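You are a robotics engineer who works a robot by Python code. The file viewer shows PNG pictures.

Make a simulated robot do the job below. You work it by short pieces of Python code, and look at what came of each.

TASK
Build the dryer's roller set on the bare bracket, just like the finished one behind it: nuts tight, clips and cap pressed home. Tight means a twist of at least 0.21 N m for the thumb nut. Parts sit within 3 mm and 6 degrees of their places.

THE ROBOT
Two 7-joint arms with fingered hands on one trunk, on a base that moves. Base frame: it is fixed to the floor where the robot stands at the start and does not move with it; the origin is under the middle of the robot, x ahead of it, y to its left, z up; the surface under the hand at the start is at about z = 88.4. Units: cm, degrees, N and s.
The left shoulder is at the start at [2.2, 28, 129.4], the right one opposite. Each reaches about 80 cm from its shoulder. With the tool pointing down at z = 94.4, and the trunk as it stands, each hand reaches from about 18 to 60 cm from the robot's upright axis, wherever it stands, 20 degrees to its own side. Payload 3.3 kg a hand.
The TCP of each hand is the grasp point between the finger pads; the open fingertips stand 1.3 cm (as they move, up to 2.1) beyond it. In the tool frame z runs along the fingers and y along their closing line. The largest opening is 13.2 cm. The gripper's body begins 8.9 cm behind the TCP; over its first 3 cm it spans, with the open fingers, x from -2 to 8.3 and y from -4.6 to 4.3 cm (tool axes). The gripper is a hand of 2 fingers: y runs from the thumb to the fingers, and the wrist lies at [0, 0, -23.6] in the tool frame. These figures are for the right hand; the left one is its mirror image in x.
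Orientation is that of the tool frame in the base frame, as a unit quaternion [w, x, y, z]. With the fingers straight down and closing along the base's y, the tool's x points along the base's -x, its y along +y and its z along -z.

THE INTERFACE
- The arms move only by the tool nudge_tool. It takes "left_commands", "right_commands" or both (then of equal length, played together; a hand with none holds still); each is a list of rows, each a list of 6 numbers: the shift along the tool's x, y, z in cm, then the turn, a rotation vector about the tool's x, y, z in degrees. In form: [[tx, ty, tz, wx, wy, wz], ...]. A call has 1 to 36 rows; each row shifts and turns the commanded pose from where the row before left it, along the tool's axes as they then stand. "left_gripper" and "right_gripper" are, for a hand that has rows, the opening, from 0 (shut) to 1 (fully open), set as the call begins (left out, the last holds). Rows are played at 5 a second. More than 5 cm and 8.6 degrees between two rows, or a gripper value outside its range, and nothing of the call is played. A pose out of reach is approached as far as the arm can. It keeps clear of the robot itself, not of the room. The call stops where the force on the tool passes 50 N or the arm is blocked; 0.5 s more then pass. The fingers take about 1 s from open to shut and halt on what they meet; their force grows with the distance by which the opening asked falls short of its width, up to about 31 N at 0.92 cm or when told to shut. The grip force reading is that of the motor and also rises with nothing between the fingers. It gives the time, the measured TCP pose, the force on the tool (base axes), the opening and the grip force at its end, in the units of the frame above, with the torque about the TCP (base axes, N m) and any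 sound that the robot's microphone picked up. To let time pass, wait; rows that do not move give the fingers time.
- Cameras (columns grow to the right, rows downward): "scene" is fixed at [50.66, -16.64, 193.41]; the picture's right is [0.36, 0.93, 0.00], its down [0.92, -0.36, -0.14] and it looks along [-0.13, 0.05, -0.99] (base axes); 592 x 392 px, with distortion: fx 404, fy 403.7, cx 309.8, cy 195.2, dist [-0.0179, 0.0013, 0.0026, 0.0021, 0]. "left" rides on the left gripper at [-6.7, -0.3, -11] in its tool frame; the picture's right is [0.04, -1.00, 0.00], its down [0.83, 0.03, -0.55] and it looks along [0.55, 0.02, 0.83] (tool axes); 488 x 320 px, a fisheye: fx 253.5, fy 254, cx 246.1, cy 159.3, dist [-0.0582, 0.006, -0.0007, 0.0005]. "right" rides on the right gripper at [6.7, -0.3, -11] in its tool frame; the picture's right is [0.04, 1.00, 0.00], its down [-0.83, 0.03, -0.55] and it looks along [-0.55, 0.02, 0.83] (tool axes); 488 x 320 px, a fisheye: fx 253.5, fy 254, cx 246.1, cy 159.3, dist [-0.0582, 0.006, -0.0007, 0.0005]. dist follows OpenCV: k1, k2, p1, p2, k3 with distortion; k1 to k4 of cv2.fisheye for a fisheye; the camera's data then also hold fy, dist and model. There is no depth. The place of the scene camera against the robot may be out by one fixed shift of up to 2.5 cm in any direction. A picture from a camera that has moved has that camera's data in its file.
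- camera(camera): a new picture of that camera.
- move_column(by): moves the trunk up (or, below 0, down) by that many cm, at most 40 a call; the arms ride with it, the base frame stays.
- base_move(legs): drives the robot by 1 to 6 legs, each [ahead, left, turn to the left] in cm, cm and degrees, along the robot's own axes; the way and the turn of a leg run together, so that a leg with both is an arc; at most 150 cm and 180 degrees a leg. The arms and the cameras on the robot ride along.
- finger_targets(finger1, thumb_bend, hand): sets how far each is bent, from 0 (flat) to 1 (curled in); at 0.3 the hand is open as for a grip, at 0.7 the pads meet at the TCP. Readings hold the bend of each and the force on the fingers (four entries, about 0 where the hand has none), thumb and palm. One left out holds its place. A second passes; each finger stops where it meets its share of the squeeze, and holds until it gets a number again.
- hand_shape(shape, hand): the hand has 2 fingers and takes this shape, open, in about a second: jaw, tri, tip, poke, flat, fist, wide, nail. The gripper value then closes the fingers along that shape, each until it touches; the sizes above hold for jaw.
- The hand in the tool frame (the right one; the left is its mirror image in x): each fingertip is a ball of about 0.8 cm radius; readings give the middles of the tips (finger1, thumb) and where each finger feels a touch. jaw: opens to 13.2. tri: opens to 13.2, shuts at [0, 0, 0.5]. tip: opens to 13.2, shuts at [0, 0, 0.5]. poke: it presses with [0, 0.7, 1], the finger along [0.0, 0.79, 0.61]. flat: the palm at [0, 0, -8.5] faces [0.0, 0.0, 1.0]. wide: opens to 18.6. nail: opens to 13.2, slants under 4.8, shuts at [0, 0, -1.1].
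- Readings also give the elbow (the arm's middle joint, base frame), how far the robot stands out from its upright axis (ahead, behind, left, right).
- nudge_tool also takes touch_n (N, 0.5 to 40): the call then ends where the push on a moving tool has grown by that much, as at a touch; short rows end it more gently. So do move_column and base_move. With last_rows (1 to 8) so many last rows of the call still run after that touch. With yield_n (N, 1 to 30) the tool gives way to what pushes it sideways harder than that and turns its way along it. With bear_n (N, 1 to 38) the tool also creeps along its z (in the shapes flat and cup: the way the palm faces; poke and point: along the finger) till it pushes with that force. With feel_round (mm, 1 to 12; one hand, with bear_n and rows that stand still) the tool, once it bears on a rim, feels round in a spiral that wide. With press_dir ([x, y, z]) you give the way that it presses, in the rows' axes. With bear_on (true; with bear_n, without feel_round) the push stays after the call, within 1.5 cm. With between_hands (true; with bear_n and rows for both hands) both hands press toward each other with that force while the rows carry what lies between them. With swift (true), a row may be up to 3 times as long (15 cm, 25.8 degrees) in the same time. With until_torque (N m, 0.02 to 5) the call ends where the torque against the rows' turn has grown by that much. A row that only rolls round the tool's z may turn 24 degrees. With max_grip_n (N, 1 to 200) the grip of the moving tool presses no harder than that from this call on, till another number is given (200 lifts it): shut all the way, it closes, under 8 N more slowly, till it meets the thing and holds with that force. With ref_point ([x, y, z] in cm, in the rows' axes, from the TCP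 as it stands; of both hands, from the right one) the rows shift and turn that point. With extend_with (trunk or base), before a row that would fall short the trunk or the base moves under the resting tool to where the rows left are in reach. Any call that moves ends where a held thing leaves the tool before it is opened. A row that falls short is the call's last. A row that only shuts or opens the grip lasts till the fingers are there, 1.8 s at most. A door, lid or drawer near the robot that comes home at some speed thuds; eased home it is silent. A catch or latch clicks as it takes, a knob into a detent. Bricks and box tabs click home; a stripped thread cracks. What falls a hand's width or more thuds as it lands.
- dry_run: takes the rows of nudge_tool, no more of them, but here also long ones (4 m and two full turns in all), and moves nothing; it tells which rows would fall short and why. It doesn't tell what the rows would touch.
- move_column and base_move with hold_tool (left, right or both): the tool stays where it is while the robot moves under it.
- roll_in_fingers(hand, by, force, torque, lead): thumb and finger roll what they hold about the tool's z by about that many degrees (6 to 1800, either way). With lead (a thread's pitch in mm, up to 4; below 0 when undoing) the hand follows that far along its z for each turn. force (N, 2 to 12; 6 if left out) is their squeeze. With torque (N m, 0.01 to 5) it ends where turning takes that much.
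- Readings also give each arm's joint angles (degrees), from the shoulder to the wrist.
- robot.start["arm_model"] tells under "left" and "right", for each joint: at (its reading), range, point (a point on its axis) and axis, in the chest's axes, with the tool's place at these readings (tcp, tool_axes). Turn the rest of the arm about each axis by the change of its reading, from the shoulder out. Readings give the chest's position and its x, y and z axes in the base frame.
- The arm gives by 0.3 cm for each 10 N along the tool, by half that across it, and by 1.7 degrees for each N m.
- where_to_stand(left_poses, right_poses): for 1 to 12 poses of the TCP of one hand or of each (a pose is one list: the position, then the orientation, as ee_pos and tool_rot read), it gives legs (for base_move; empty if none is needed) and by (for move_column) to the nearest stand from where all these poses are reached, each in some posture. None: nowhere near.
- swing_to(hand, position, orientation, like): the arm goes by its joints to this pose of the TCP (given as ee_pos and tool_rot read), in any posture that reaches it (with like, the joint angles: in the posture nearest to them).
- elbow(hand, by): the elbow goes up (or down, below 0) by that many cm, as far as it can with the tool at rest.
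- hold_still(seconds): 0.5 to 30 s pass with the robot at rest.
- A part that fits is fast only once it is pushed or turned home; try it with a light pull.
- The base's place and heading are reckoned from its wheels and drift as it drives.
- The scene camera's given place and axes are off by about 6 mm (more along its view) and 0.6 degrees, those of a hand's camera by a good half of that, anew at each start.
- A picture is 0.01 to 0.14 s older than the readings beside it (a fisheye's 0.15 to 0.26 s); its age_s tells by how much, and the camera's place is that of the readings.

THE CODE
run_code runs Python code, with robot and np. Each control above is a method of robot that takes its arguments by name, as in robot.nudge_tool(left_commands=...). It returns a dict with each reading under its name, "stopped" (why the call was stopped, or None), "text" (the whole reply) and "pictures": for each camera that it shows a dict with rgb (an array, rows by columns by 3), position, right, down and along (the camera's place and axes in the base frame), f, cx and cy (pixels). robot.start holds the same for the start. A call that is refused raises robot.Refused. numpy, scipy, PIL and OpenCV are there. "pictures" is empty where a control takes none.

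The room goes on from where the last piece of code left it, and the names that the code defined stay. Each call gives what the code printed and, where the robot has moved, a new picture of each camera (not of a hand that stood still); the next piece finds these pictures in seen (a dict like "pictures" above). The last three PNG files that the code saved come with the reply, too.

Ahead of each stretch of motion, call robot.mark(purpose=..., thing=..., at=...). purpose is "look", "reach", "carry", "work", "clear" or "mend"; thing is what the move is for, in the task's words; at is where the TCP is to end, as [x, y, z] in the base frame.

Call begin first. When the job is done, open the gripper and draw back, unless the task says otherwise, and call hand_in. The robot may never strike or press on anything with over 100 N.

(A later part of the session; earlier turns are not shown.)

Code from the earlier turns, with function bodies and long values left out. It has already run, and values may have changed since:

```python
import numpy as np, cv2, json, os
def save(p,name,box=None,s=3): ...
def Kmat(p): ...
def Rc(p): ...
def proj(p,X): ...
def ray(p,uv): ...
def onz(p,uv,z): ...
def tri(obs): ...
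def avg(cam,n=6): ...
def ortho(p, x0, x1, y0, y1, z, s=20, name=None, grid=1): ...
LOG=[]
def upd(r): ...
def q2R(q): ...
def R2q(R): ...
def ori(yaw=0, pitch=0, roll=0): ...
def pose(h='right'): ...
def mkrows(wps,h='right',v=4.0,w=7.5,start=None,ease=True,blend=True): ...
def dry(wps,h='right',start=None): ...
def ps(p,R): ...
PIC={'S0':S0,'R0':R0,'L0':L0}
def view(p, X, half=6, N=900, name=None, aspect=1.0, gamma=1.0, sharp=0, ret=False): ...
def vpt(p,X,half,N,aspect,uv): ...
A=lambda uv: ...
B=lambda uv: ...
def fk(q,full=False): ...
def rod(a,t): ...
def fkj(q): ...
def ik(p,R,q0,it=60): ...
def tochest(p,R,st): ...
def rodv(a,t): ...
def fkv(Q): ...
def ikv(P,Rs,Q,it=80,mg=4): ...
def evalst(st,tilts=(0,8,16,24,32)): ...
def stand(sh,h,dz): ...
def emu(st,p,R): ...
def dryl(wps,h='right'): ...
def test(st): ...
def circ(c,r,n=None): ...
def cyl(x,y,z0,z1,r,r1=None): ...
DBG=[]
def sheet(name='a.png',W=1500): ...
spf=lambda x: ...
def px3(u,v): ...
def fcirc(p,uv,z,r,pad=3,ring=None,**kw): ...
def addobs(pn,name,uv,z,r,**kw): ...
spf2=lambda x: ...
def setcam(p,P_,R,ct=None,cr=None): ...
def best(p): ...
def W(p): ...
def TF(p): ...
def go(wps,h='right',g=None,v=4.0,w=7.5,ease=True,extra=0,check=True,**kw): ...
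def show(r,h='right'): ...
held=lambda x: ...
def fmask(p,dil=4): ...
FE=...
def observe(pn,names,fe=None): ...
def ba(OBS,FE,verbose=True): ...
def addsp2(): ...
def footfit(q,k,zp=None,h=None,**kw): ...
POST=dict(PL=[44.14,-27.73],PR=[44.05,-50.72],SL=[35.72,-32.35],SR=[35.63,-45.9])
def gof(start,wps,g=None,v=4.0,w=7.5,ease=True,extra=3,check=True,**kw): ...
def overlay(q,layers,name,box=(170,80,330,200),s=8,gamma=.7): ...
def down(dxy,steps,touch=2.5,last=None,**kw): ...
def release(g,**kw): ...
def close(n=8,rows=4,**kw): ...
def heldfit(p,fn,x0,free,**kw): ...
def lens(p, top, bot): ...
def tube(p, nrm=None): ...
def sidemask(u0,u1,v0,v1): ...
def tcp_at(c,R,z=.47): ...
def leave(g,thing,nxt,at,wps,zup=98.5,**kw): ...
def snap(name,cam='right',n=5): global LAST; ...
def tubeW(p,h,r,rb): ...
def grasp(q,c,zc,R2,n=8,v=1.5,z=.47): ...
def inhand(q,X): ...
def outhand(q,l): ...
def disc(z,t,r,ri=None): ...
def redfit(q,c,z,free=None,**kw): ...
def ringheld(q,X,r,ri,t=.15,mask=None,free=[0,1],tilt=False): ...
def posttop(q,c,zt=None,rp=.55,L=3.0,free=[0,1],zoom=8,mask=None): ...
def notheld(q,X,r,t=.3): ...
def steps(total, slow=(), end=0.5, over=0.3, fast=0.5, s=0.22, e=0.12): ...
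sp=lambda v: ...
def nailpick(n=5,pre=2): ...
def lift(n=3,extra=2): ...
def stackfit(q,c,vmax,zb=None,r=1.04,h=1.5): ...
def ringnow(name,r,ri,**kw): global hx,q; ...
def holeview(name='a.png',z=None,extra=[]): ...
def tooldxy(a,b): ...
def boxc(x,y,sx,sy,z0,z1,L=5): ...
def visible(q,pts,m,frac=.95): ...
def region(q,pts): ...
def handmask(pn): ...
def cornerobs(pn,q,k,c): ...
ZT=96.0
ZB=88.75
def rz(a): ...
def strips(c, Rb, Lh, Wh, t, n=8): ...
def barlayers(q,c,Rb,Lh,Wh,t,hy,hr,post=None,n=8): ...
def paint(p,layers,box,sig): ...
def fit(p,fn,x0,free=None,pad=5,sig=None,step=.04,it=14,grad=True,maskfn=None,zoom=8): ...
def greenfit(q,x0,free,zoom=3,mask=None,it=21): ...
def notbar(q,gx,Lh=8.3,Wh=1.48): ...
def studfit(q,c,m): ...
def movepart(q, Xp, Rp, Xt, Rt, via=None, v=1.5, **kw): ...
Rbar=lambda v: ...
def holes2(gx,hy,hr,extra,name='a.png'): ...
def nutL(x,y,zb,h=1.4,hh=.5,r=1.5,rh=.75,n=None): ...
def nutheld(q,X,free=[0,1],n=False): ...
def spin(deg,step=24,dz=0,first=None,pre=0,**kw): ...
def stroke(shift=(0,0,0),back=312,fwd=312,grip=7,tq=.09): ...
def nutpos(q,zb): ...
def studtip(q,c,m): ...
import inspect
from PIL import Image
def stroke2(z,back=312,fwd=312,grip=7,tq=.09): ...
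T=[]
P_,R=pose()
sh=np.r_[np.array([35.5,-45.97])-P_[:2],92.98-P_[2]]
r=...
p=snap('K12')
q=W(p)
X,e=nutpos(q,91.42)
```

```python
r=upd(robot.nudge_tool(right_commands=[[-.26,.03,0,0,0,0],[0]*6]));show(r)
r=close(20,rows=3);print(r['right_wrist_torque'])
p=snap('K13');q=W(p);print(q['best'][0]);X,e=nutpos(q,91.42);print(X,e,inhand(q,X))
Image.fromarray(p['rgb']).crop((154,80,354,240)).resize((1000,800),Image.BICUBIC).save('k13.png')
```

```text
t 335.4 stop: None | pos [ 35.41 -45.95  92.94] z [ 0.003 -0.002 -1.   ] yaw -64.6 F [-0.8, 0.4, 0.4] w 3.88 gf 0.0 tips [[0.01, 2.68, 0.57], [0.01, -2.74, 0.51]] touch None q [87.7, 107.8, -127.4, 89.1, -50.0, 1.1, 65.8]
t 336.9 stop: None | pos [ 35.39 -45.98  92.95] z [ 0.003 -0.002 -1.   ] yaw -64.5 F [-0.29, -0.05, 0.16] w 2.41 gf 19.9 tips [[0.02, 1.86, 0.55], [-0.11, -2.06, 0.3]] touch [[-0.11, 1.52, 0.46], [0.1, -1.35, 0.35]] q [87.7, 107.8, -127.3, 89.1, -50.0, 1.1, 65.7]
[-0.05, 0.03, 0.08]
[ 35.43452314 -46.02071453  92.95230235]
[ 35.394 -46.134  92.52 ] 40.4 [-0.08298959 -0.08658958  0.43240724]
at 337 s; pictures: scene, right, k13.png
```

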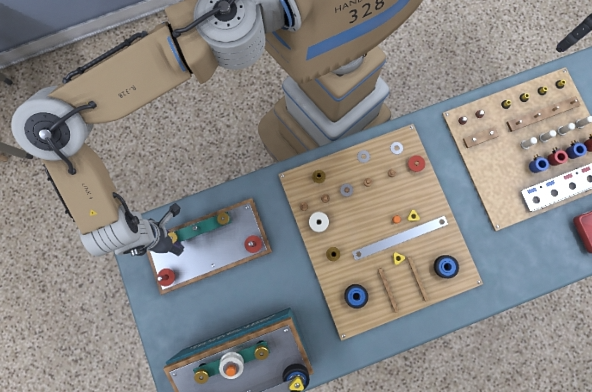

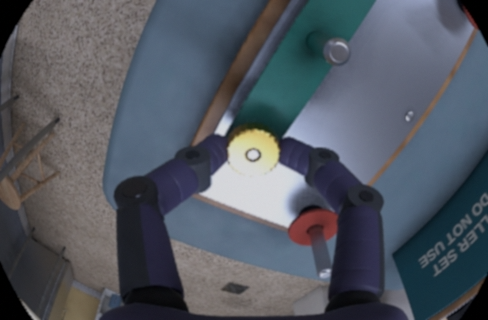

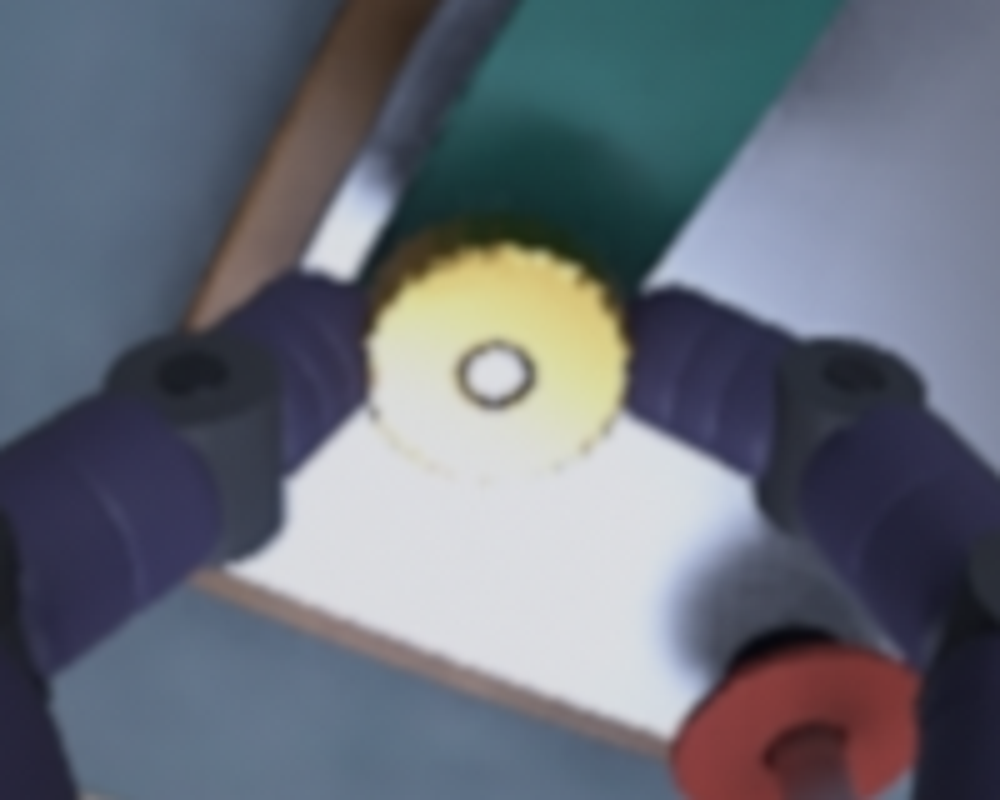

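```python
robot.mark(purpose='work',thing='right thumb nut',at=[35.42,-46.0,92.95])
r=spin(90,step=3,until_torque=.25)
p=snap('K14');q=W(p)
Image.fromarray(p['rgb']).crop((154,80,354,240)).resize((1000,800),Image.BICUBIC).save('k14.png')
```

```text
t 343.0 stop: stopped in row 19 (right hand): the torque grew by the amount asked; the commanded pose is now the measured one | pos [ 35.48 -46.    93.1 ] z [ 0.007 -0.003 -1.   ] yaw -117.9 F [-2.0, 2.6, 0.2] w 2.37 gf 20.5 tips [[0.02, 1.86, 0.55], [0.12, -2.01, 0.48]] touch [[-0.09, 1.35, 0.51], [0.11, -1.5, 0.55]] q [94.6, 110.2, -128.3, 88.8, -55.5, -1.1, 116.6]
   > stopped in row 19 (right hand): the torque grew by the amount asked; the commanded pose is now the measured one
   torque [0.0, 0.02, 0.24] turn left [60.0, -300.0]
at 343 s; pictures: scene, right, k14.png
```

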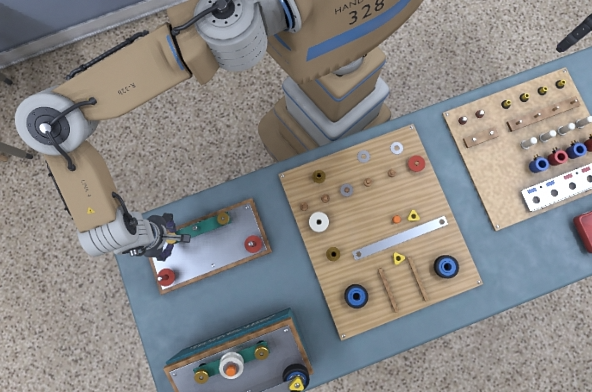

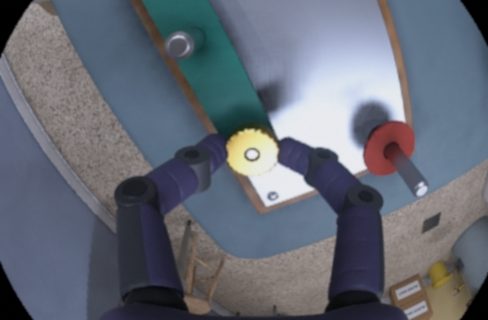

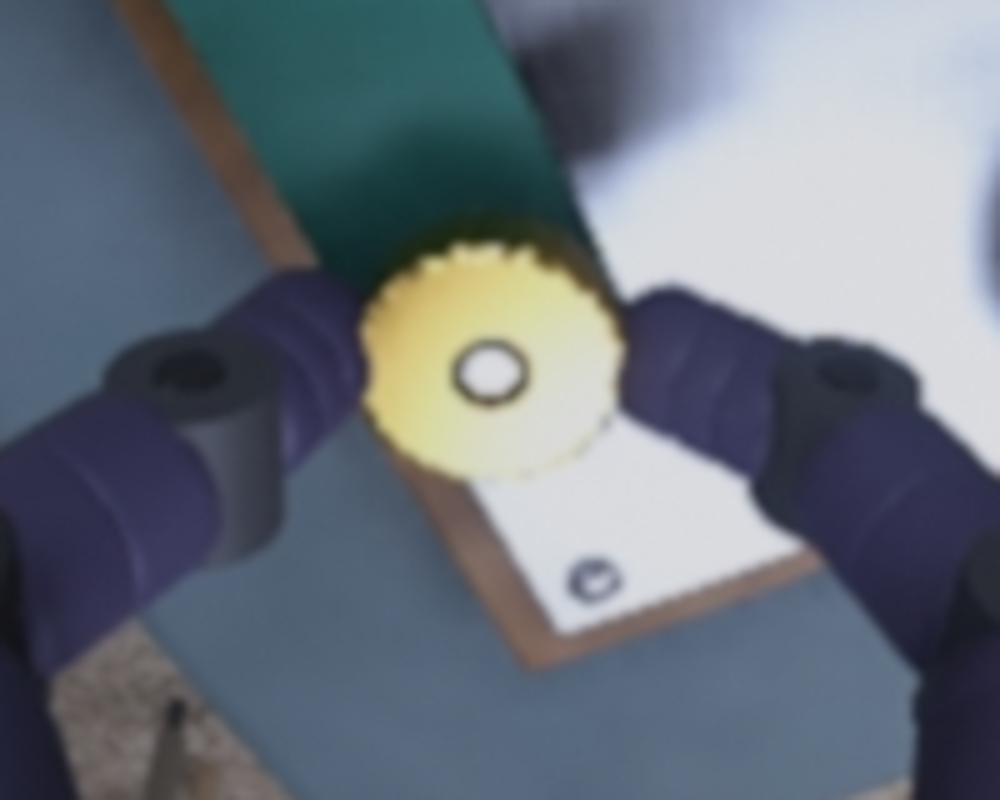

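```python
r=spin(12,step=2,until_torque=.12)
p=snap('K15');q=W(p)
Image.fromarray(p['rgb']).crop((154,80,354,240)).resize((1000,800),Image.BICUBIC).save('k15.png')
print(FE.keys())
```

```text
t 345.2 stop: stopped in row 5 (right hand): the torque grew by the amount asked; the commanded pose is now the measured one | pos [ 35.48 -46.    93.1 ] z [ 0.004 -0.003 -1.   ] yaw -126.0 F [-2.3, 1.3, 0.6] w 2.34 gf 20.3 tips [[0.02, 1.86, 0.55], [0.12, -2.01, 0.48]] touch [[-0.11, 1.35, 0.45], [0.09, -1.52, 0.55]] q [95.6, 110.3, -128.6, 88.6, -56.2, -1.3, 124.4]
   > stopped in row 5 (right hand): the torque grew by the amount asked; the commanded pose is now the measured one
   torque [0.0, 0.01, 0.26] turn left [60.0, -310.0]
dict_keys(['pul', 'r1', 'r2', 'r3', 'w0', 'w1', 'w2', 'strapR', 'strapL', 'c1', 'c2', 'n1', 'n2', 'ro1', 'ro2', 'sp3', 'sp4', 'sp2', 'PL', 'PR', 'SL', 'SR', 'PLt', 'PRt'])
at 345 s; pictures: scene, right, k15.png
```

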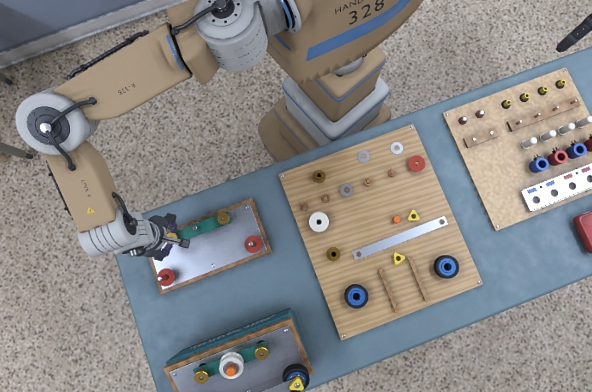

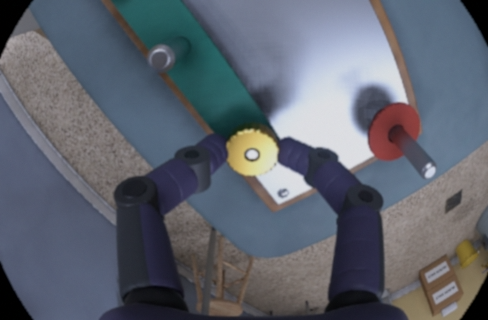

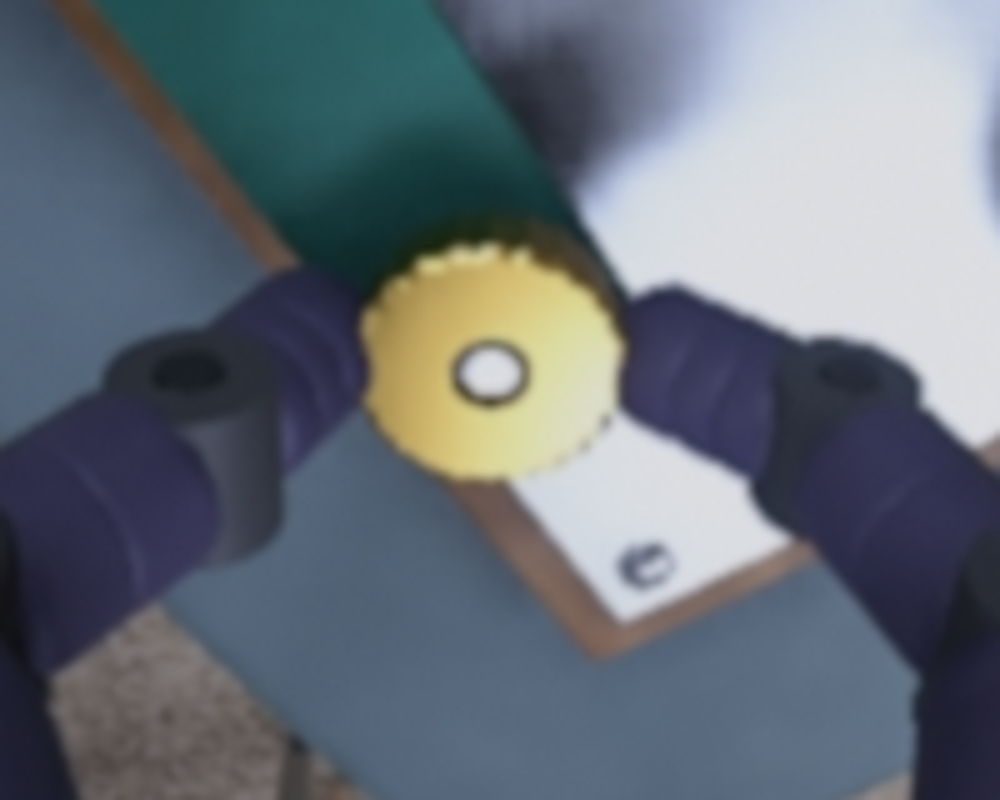

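```python
r=leave(3.9/13.2,'right thumb nut','brass bushing',[34.0,-5.9,91.1],[([34.6,-22,98.5],ori(-45,0,0)),([34.0,-5.9,94.3],ori(0,0,0))])
p=snap('L1');q=W(p);print(q['best'][0])
Image.fromarray(p['rgb']).crop((154,40,354,200)).resize((1000,800),Image.BICUBIC).save('a.png')
```

```text
t 346.4 stop: None | pos [ 35.53 -46.02  93.12] z [ 0.004 -0.003 -1.   ] yaw -126.5 F [-0.89, 0.31, -0.15] w 3.86 gf 0.0 tips [[-0.03, 2.74, 0.52], [-0.03, -2.92, 0.51]] touch None q [95.7, 110.4, -128.5, 88.6, -56.3, -1.4, 124.8]
t 351.8 stop: None | pos [34.49 -5.84 94.27] z [-0.    -0.004 -1.   ] yaw -0.8 F [0.18, -0.01, 0.03] w 3.86 gf 0.2 tips [[-0.03, 2.74, 0.52], [-0.06, -2.77, 0.61]] touch None q [79.9, 39.9, -120.1, 131.1, -66.0, -29.6, 107.6]
[34.48462829 -5.82551092 94.22816336]
at 352 s; pictures: scene, right, a.png
```

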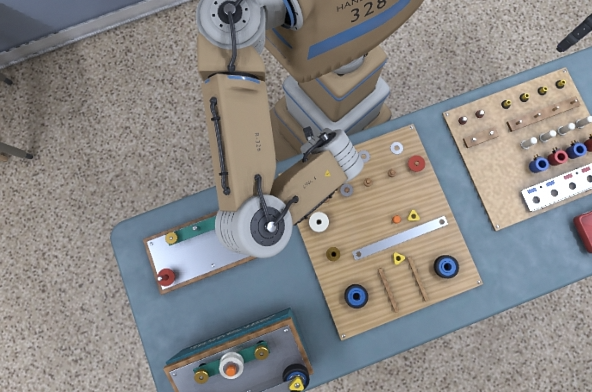

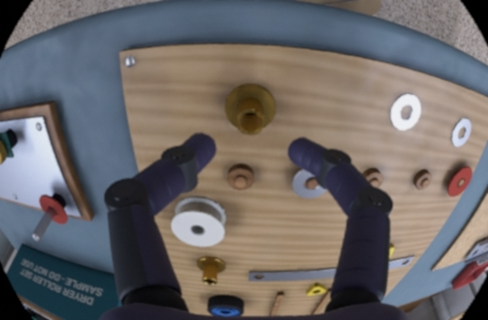

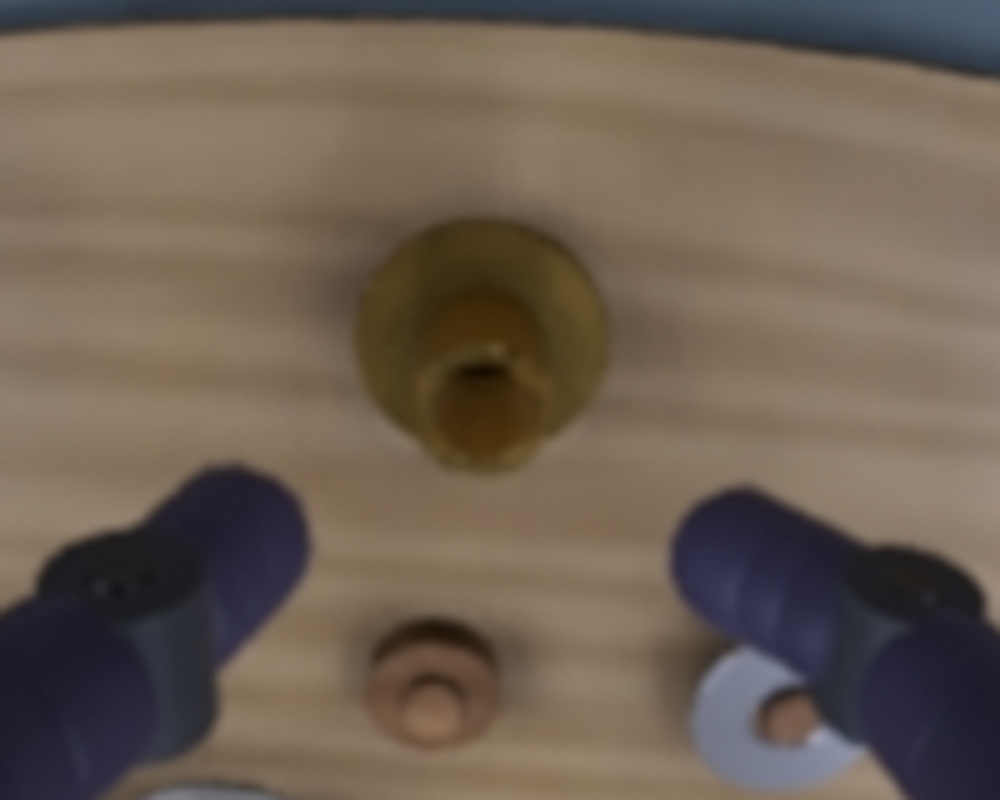

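```python
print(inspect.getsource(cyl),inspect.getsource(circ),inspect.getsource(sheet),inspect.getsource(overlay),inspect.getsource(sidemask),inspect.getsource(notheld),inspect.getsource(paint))
def bush(v,n=(0,0,1)):
    # v: x,y,zb,H,rf,tf,rs,rb
    n=np.array(n,float);n/=np.linalg.norm(n);c=np.array(v[:3],float);H,rf,tf,rs,rb=v[3:8]
    return [np.vstack([circ(c,rf,n),circ(c+n*tf,rf,n)]),circ(c+n*tf,rf,n),np.vstack([circ(c+n*tf,rs,n),circ(c+n*H,rs,n)]),circ(c+n*H,rs,n),circ(c+n*H,rb,n)]
DBG.clear()
X=onz(q,(250,107),ZB+.2)[0]
x,e=fit(q,bush,[X[0],X[1],ZB,2.5,1.65,.25,.82,.63],free=[0,1,3,4,6,7],pad=4,it=24,step=.03,zoom=12);print(x,e)
sheet('a.png')
```

```text
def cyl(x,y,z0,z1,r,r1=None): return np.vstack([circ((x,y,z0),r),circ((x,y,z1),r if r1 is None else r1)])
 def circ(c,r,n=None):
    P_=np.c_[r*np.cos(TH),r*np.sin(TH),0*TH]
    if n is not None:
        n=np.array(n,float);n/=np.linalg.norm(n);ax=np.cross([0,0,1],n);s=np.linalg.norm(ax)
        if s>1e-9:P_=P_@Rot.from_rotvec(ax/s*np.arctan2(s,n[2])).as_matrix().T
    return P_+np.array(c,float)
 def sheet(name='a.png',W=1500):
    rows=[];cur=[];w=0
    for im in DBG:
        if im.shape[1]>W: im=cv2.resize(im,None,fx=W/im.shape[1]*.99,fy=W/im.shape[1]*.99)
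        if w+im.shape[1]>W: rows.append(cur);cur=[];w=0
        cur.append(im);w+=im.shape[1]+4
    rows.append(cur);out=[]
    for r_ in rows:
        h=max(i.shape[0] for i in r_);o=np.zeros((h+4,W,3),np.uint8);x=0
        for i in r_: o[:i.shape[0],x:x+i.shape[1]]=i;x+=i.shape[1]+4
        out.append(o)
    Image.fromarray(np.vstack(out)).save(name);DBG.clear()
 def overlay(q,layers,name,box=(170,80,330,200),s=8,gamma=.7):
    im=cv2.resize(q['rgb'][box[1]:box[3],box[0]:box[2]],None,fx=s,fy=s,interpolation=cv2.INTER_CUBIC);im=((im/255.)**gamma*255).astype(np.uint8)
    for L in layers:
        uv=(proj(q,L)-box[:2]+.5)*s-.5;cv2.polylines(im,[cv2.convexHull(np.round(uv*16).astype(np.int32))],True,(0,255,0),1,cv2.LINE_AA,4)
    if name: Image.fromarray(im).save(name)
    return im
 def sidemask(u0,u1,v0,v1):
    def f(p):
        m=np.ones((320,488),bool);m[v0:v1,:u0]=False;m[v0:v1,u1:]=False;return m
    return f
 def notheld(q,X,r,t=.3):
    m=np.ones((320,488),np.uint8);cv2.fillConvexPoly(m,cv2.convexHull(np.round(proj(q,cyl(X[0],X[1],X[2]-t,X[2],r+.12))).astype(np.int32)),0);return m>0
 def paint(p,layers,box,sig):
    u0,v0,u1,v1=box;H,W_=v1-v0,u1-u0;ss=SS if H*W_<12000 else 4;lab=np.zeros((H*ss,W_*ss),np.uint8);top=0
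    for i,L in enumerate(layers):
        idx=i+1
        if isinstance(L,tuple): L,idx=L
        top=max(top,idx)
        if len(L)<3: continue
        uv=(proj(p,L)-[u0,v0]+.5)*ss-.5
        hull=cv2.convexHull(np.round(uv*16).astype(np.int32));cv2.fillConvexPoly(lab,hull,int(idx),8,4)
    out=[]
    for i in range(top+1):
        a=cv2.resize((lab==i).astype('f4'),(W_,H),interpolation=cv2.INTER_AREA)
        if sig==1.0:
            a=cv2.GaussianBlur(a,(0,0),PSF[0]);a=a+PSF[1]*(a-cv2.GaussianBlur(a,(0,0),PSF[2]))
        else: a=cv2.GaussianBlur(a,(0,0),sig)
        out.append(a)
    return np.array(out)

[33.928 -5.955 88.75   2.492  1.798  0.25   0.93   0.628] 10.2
at 352 s; pictures: a.png
```

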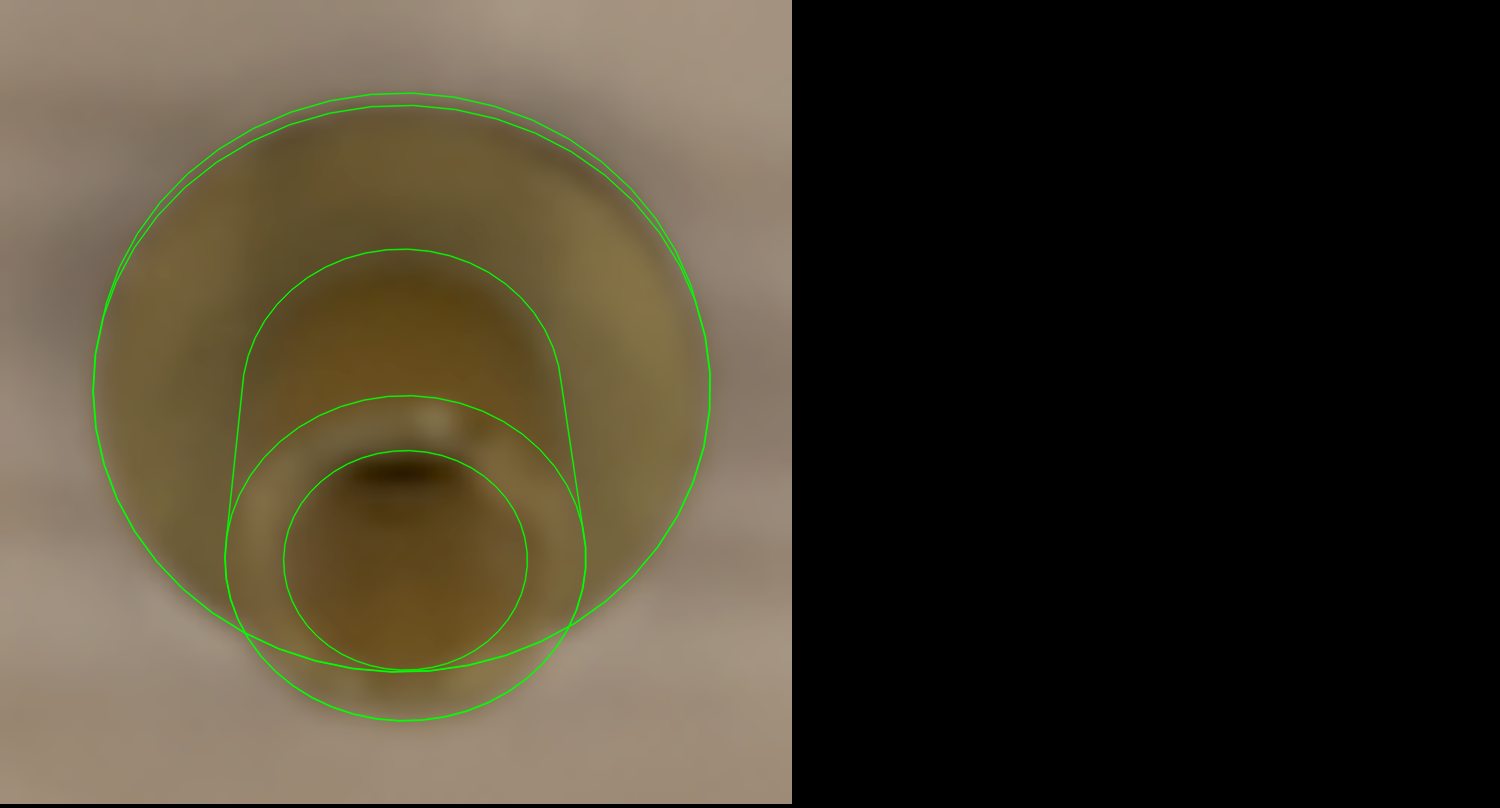

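```python
r=grasp(q,(33.96,-5.95),90.55,ori(0,0,0),n=8)
p=snap('L2');q=W(p);print(q['best'][0])
Image.fromarray(p['rgb']).crop((154,80,354,240)).resize((1000,800),Image.BICUBIC).save('a.png')
```

```text
t 352.9 stop: None | pos [34.03 -5.9  91.05] z [-0.     0.004 -1.   ] yaw 0.3 F [-0.1, -0.3, 0.1] w 3.86 gf 0.0 tips [[-0.03, 2.74, 0.52], [-0.06, -2.77, 0.61]] touch None q [74.0, 40.0, -120.9, 125.7, -61.2, -33.5, 99.9]
t 354.9 stop: None | pos [34.02 -5.88 91.06] z [-0.     0.006 -1.   ] yaw 0.2 F [-0.12, 0.02, 0.17] w 1.43 gf 8.0 tips [[0.06, 1.61, 0.47], [0.0, -1.38, 0.43]] touch [[0.04, 0.96, 0.54], [0.03, -0.68, 0.43]] q [74.0, 40.1, -120.9, 125.8, -61.1, -33.6, 99.9]
[34.07326953 -5.91962126 91.05229213]
at 355 s; pictures: scene, right, a.png
```

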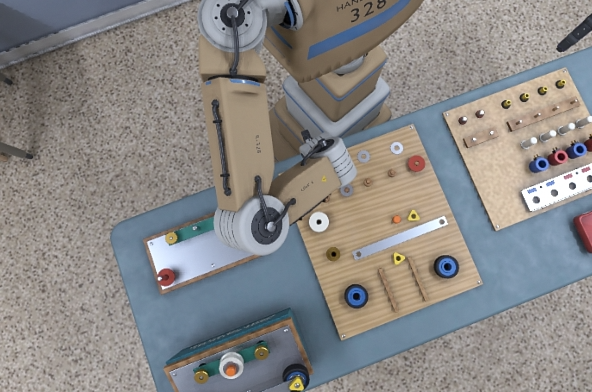

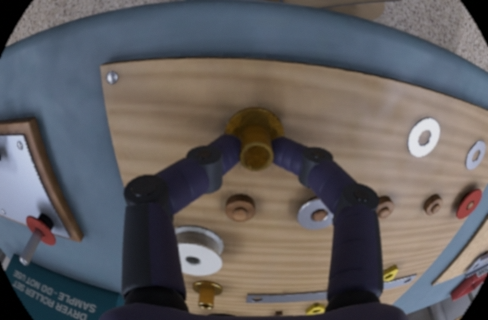

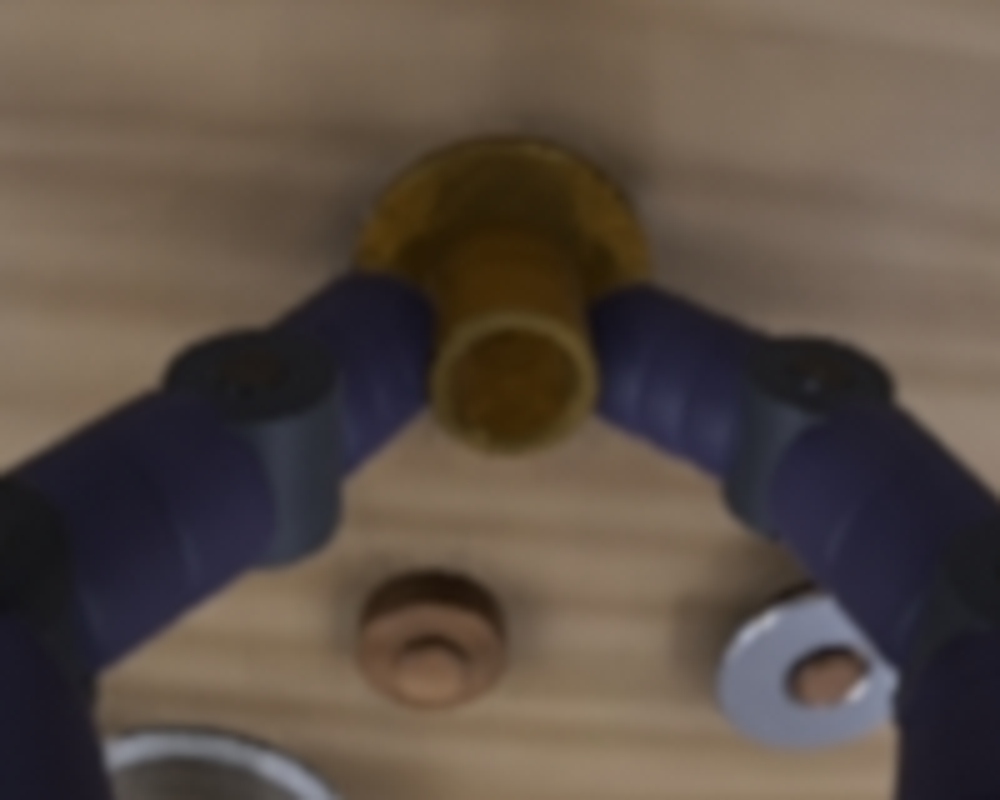

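```python
def bushheld(q,X,free=[0,1,3,4],H=2.45,rf=1.74,rs=.87,rb=.68):
    # X: middle of the flange's underside; v: x,y,z,nx,ny
    def fn(v): return bush([v[0],v[1],v[2],H,rf,.2,rs,rb],(v[3],v[4],1))
    def mf(p):
        m=np.ones((320,488),bool);c=proj(p,np.array(X)+[0,0,H])[0];u=int(round(c[0]))
        m[131:200,:u-13]=False;m[133:200,u+14:]=False;return m
    return fit(q,fn,[*X,0,0],free=free,pad=3,maskfn=mf,step=[.03,.03,.03,.02,.02],it=21,zoom=10)
DBG.clear();x,e=bushheld(q,[33.98,-5.8,ZB],free=[0,1,3,4]);print(x,e)
HL=inhand(q,x[:3]);print(HL)
R0=ori(0,0,0);T=np.array([*POST['PL'],96.9])-R0@HL
robot.mark(purpose='carry',thing='brass bushing',at=[float(T[0]),float(T[1]),93.75])
P_,R=q['best']
r=gof((P_,R),[(P_+[0,0,2.0],R),([37,-12,98.6],R0),([T[0]-1.5,T[1]+3,T[2]+.2],R0),(T,R0)])
p=snap('L3');q=W(p);print(q['best'][0],T)
x,e=bushheld(q,outhand(q,HL));print(x,e,inhand(q,x[:3]))
sheet('a.png')
Image.fromarray(p['rgb']).crop((154,40,354,200)).resize((1000,800),Image.BICUBIC).save('b.png')
```

```text
[33.821 -5.837 88.75   0.081  0.031] 10.3
[0.25015754 0.0706586  2.30292071]
t 358.2 stop: None | pos [ 44.13 -27.74  99.26] z [ 0.006 -0.004 -1.   ] yaw -0.2 F [0.11, 0.02, -0.41] w 1.43 gf 8.3 tips [[0.06, 1.61, 0.47], [0.0, -1.38, 0.43]] touch [[0.01, 0.99, 0.47], [0.08, -0.69, 0.44]] q [91.9, 88.0, -113.5, 113.2, -69.7, -8.9, 43.7]
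[ 44.23848869 -27.72914466  99.25151896] [ 44.43015754 -27.7706586   99.20292071]
[ 44.364 -27.617  96.947  -0.05    0.023] 9.9 [-0.11255903  0.12209261  2.30468241]
at 358 s; pictures: scene, right, a.png, b.png
```

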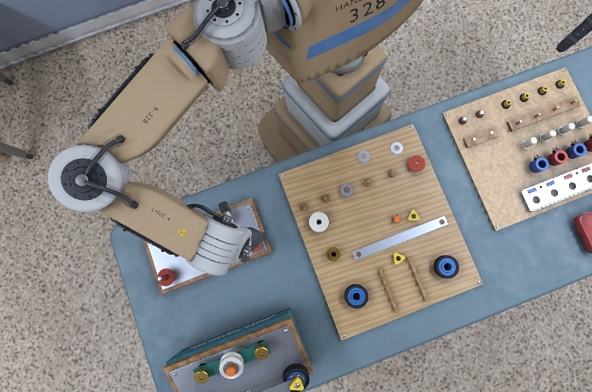

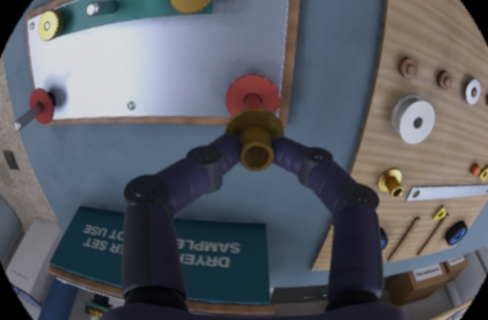

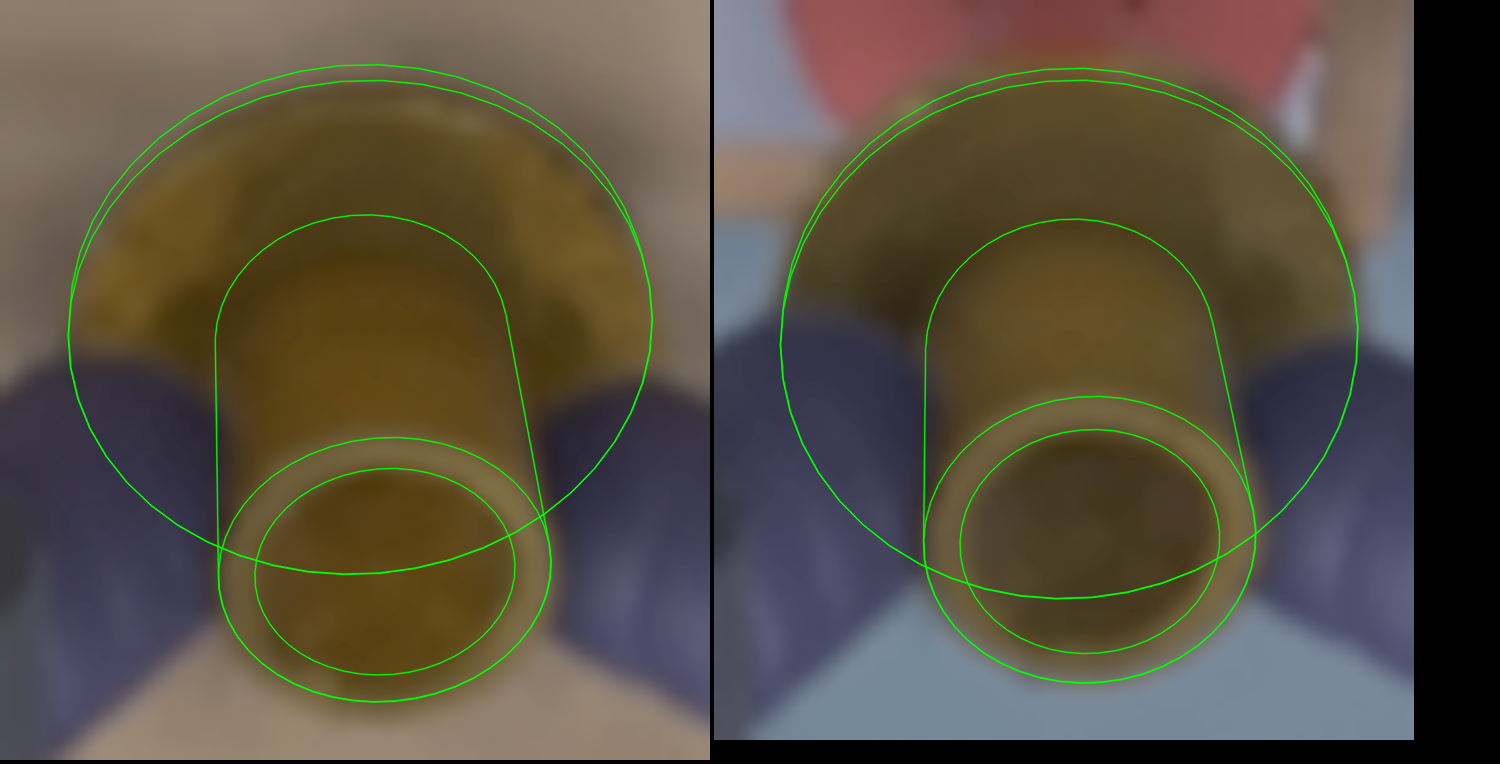

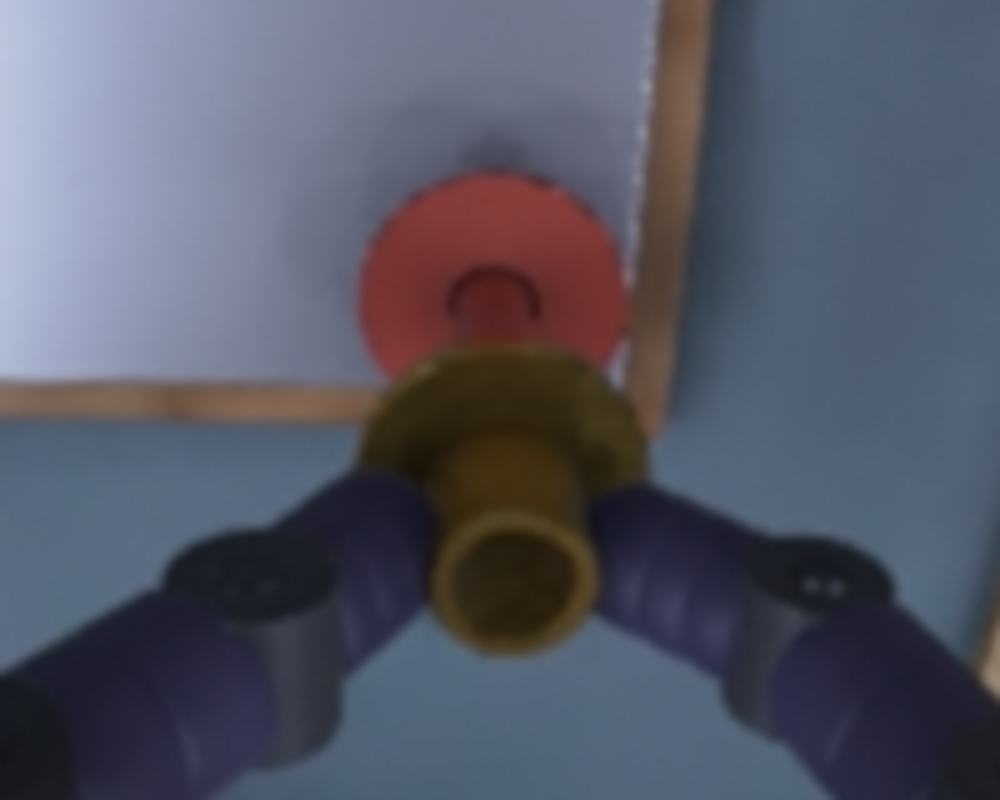

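```python
def crop(p,box,s=12,g=.6):
    im=cv2.resize(p['rgb'][box[1]:box[3],box[0]:box[2]],None,fx=s,fy=s,interpolation=cv2.INTER_CUBIC).astype(float)/255
    im=im**g;lo,hi=np.percentile(im,.5),np.percentile(im,99.5);return (np.clip((im-lo)/(hi-lo),0,1)*255).astype(np.uint8)
DBG.clear()
DBG.extend([crop(PIC['L2'],(220,100,290,175),10),crop(PIC['L3'],(220,100,290,175),10),crop(PIC['L3'],(370,160,412,204),14),crop(PIC['L2'],(186,272,230,316),14)])
sheet('a.png')
```

```text
at 358 s; pictures: a.png
```

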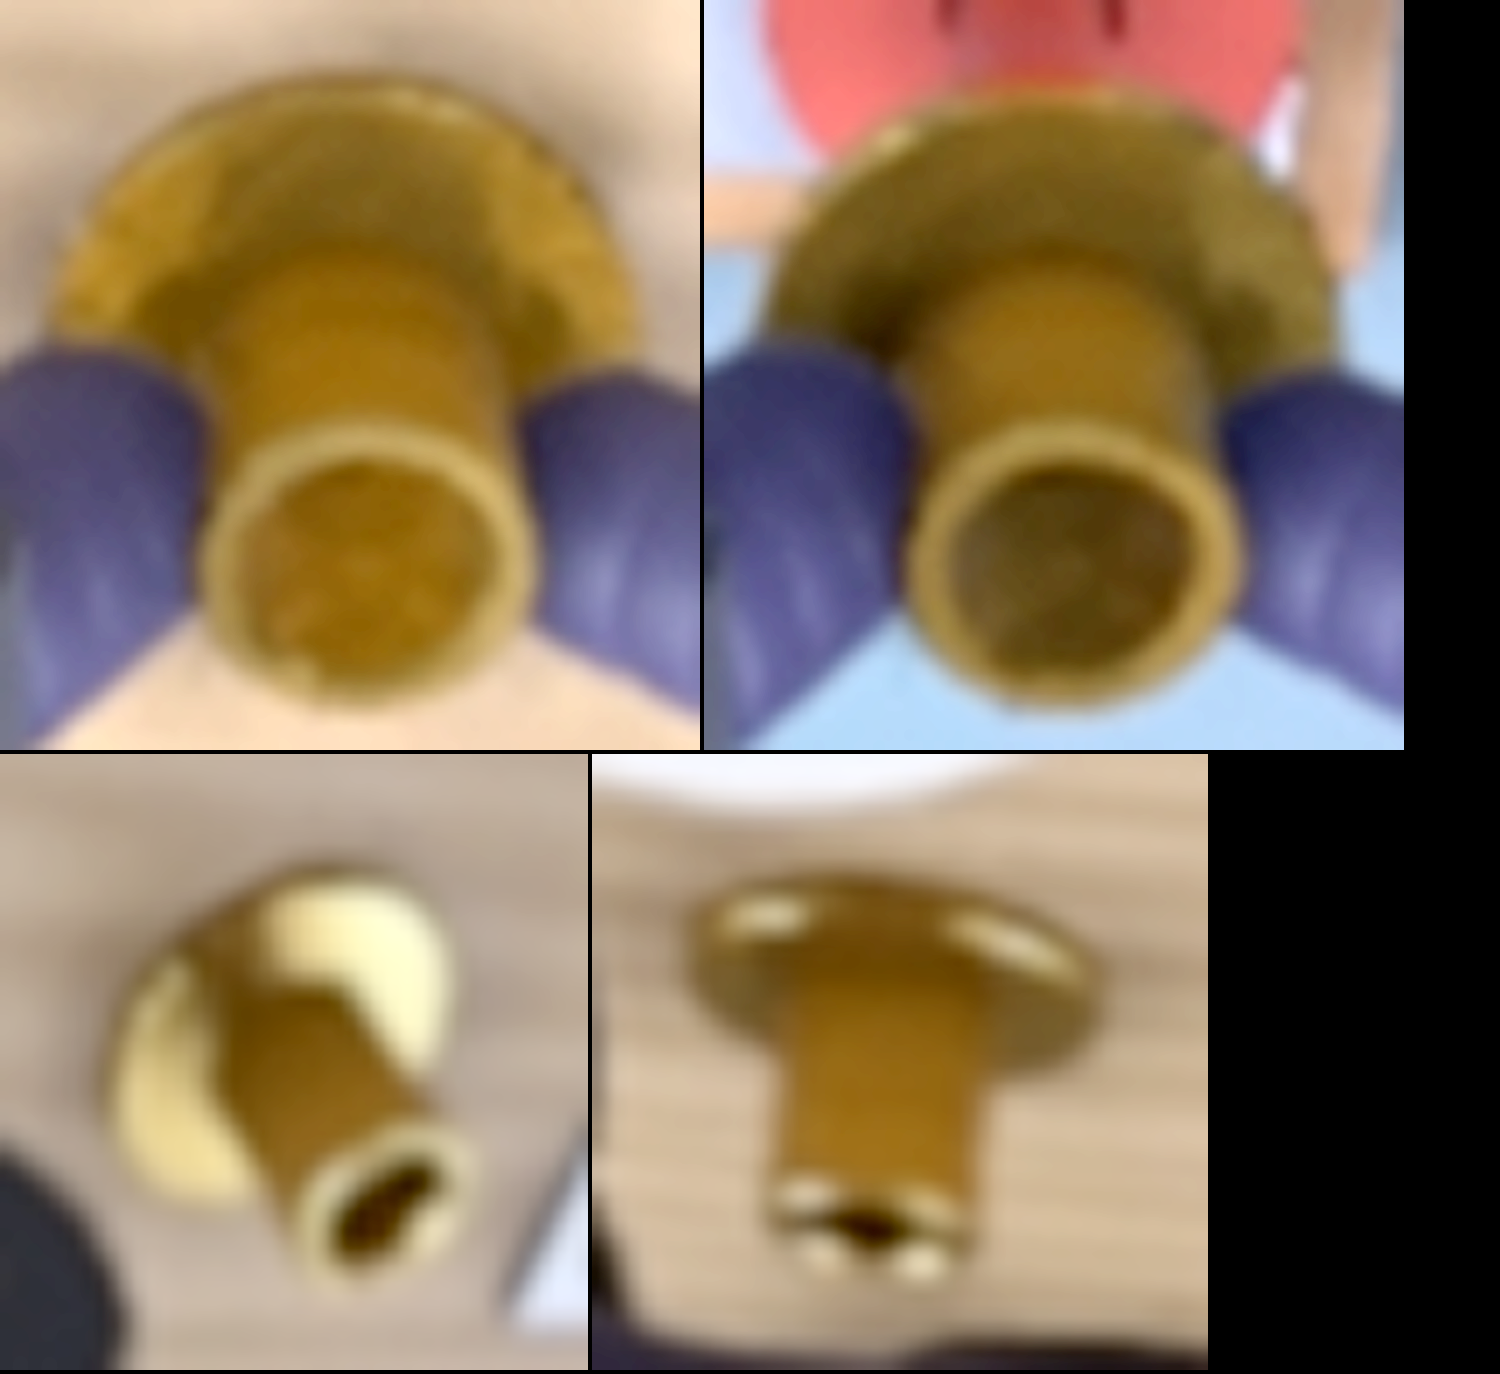

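```python
DBG.clear()
q2=W(PIC['L2']);q3=W(PIC['L3'])
for qq,uv in((q2,(207,289)),(q3,(390,180))):
    X=onz(qq,uv,ZB+.2)[0]
    x,e=fit(qq,bush,[X[0],X[1],ZB,2.5,1.72,.25,.87,.66],free=[0,1,3,4,6],pad=3,it=24,step=.04,zoom=12);print('b2',x,e)
def mfb(p):
    m=np.ones((320,488),bool);m[133:200,:241]=False;m[135:200,273:]=False;return m
x,e=fit(q2,bush,[34.1,-5.8,ZB,2.5,1.72,.25,.87,.66],free=[0,1,3,4,6,7],pad=2,it=24,step=.02,zoom=9,maskfn=mfb);print('L2',x,e,inhand(q2,x[:3]))
l=inhand(q2,x[:3]);X3=outhand(q3,l);print(X3)
x3,e=fit(q3,bush,[*X3,*x[3:]],free=[0,1],pad=2,it=24,step=.02,zoom=9,maskfn=mfb);print('L3',x3,e,inhand(q3,x3[:3]))
sheet('a.png')
```

```text
b2 [53.857 -9.867 88.75   2.521  1.818  0.25   0.822  0.66 ] 22.5
b2 [53.838 -9.846 88.75   2.553  1.772  0.25   0.853  0.66 ] 37.9
L2 [34.288 -5.724 88.75   2.056  1.396  0.25   0.892  0.694] 6.5 [-0.21741961  0.18124574  2.30321614]
[ 44.46908017 -27.55824689  96.94879288]
L3 [ 44.472 -27.536  96.949   2.056   1.396   0.25    0.892   0.694] 7.3 [-0.22025456  0.20350277  2.30293302]
at 358 s; pictures: a.png
```

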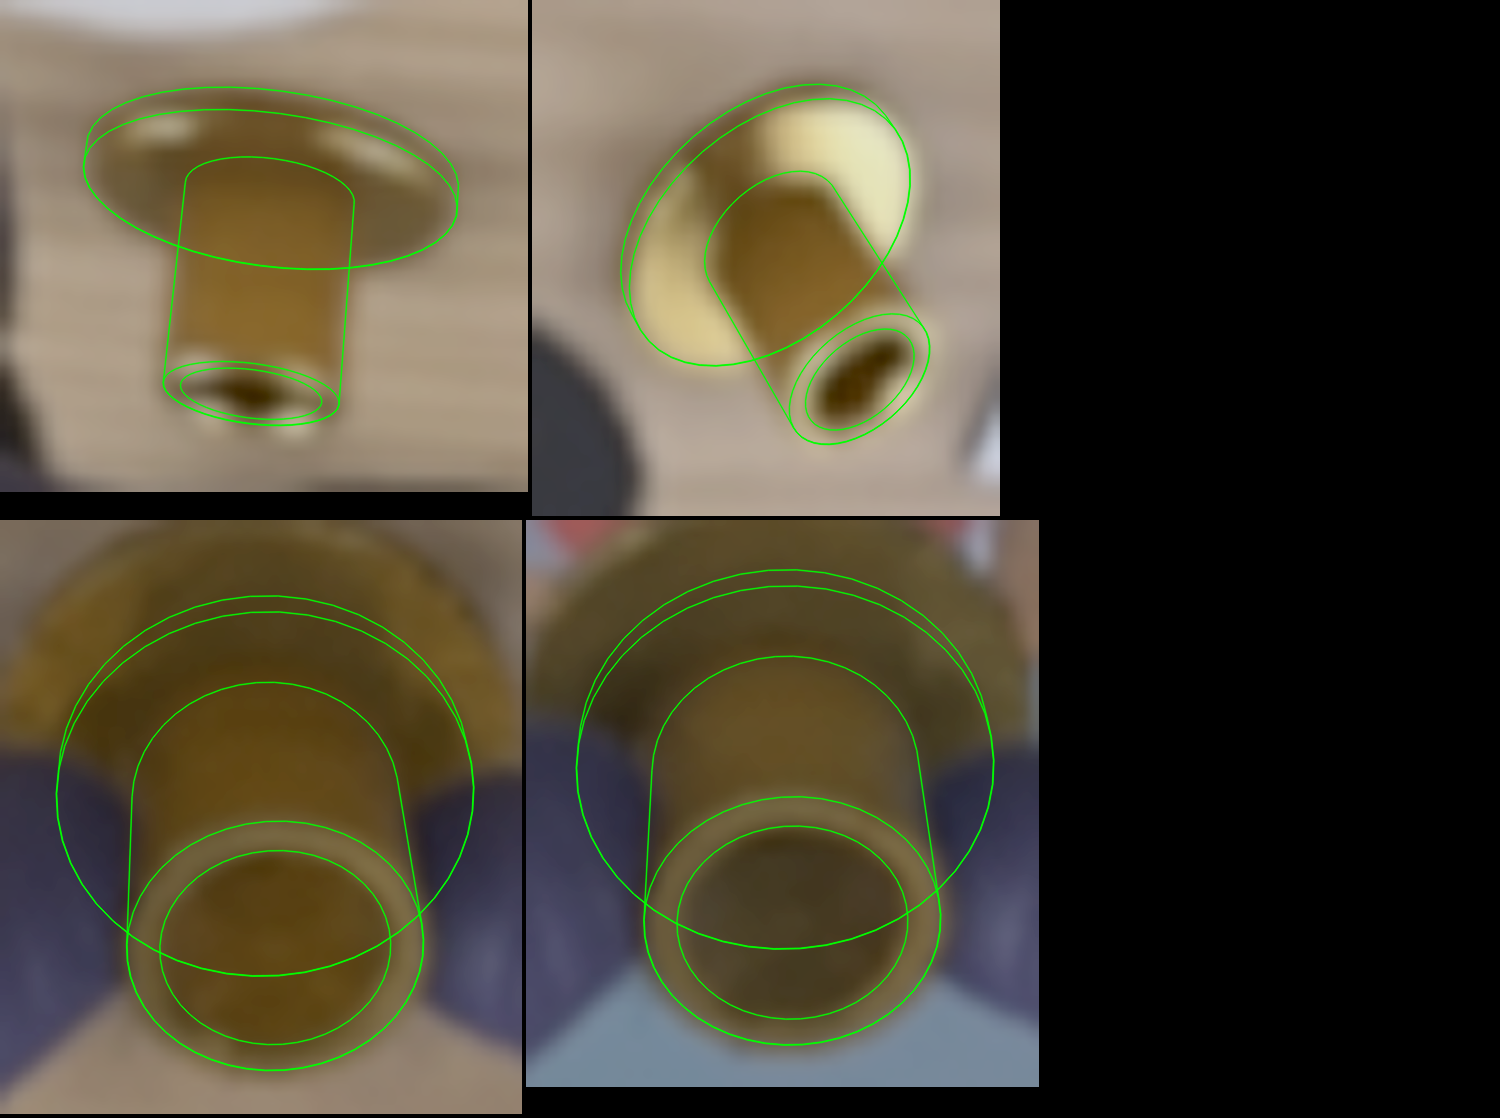

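```python
BD=[2.56,1.77,.25,.87,.68]
def bushtop(q,X):
    # top ring only
    def mf(p):
        m=np.zeros((320,488),np.uint8);cv2.fillConvexPoly(m,cv2.convexHull(np.round(proj(p,circ(X,1.0))).astype(np.int32)),1);return m>0
    x,e=fit(q,lambda v:[circ(v[:3],v[3]),circ(v[:3],v[4])],[*X,.87,.68],free=[0,1,3,4],pad=3,it=15,step=.02,maskfn=mf);DBG.pop();return x,e
DBG.clear()
xt,e=bushtop(q2,onz(q2,(256.5,156),ZB+BD[0])[0]);print(xt,e)
B2=np.r_[xt[:2],ZB];HL=inhand(q2,B2);print('HL',HL)
DBG.append(overlay(q2,bush([*B2,*BD]),None,box=(220,100,290,175),s=10))
xt3,e=bushtop(q3,outhand(q3,inhand(q2,xt[:3])));print(xt3,e,outhand(q3,inhand(q2,xt[:3])))
B3=outhand(q3,HL);print(B3)
DBG.append(overlay(q3,bush([*B3,*BD],xt3[:3]-B3),None,box=(220,100,290,175),s=10))
def mfr(p):
    m=np.zeros((320,488),bool);m[:105]=True;return m
def shaftfit(q,c,zw,rw,vmax,rh=.72,t=.2,rs=.57):
    def mf(p):
        m=np.zeros((320,488),bool);m[:vmax]=True;return m
    def fn(v): return [cyl(v[0],v[1],zw-t,zw,v[2]),circ((v[0],v[1],zw),v[2]),circ((v[0],v[1],zw),v[3]),cyl(v[4],v[5],zw,ZT,rs)]
    return fit(q,fn,[*c,rw,rh,*c],pad=3,maskfn=mf,it=21,step=.03,zoom=10)
xs,e=shaftfit(q3,POST['PL'],91.43,2.16,105);print(xs,e)
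sheet('a.png')
```

```text
[33.964 -5.767 91.31   0.861  0.662] 16.6
HL [0.10679802 0.1399187  2.30321494]
[ 44.125 -27.57   99.507   0.882   0.642] 14.6 [ 44.12903358 -27.57300282  99.50702969]
[ 44.14470914 -27.59832067  96.94720288]
[ 44.155 -27.65    2.159   0.763  44.311 -27.662] 9.6
at 358 s; pictures: a.png
```

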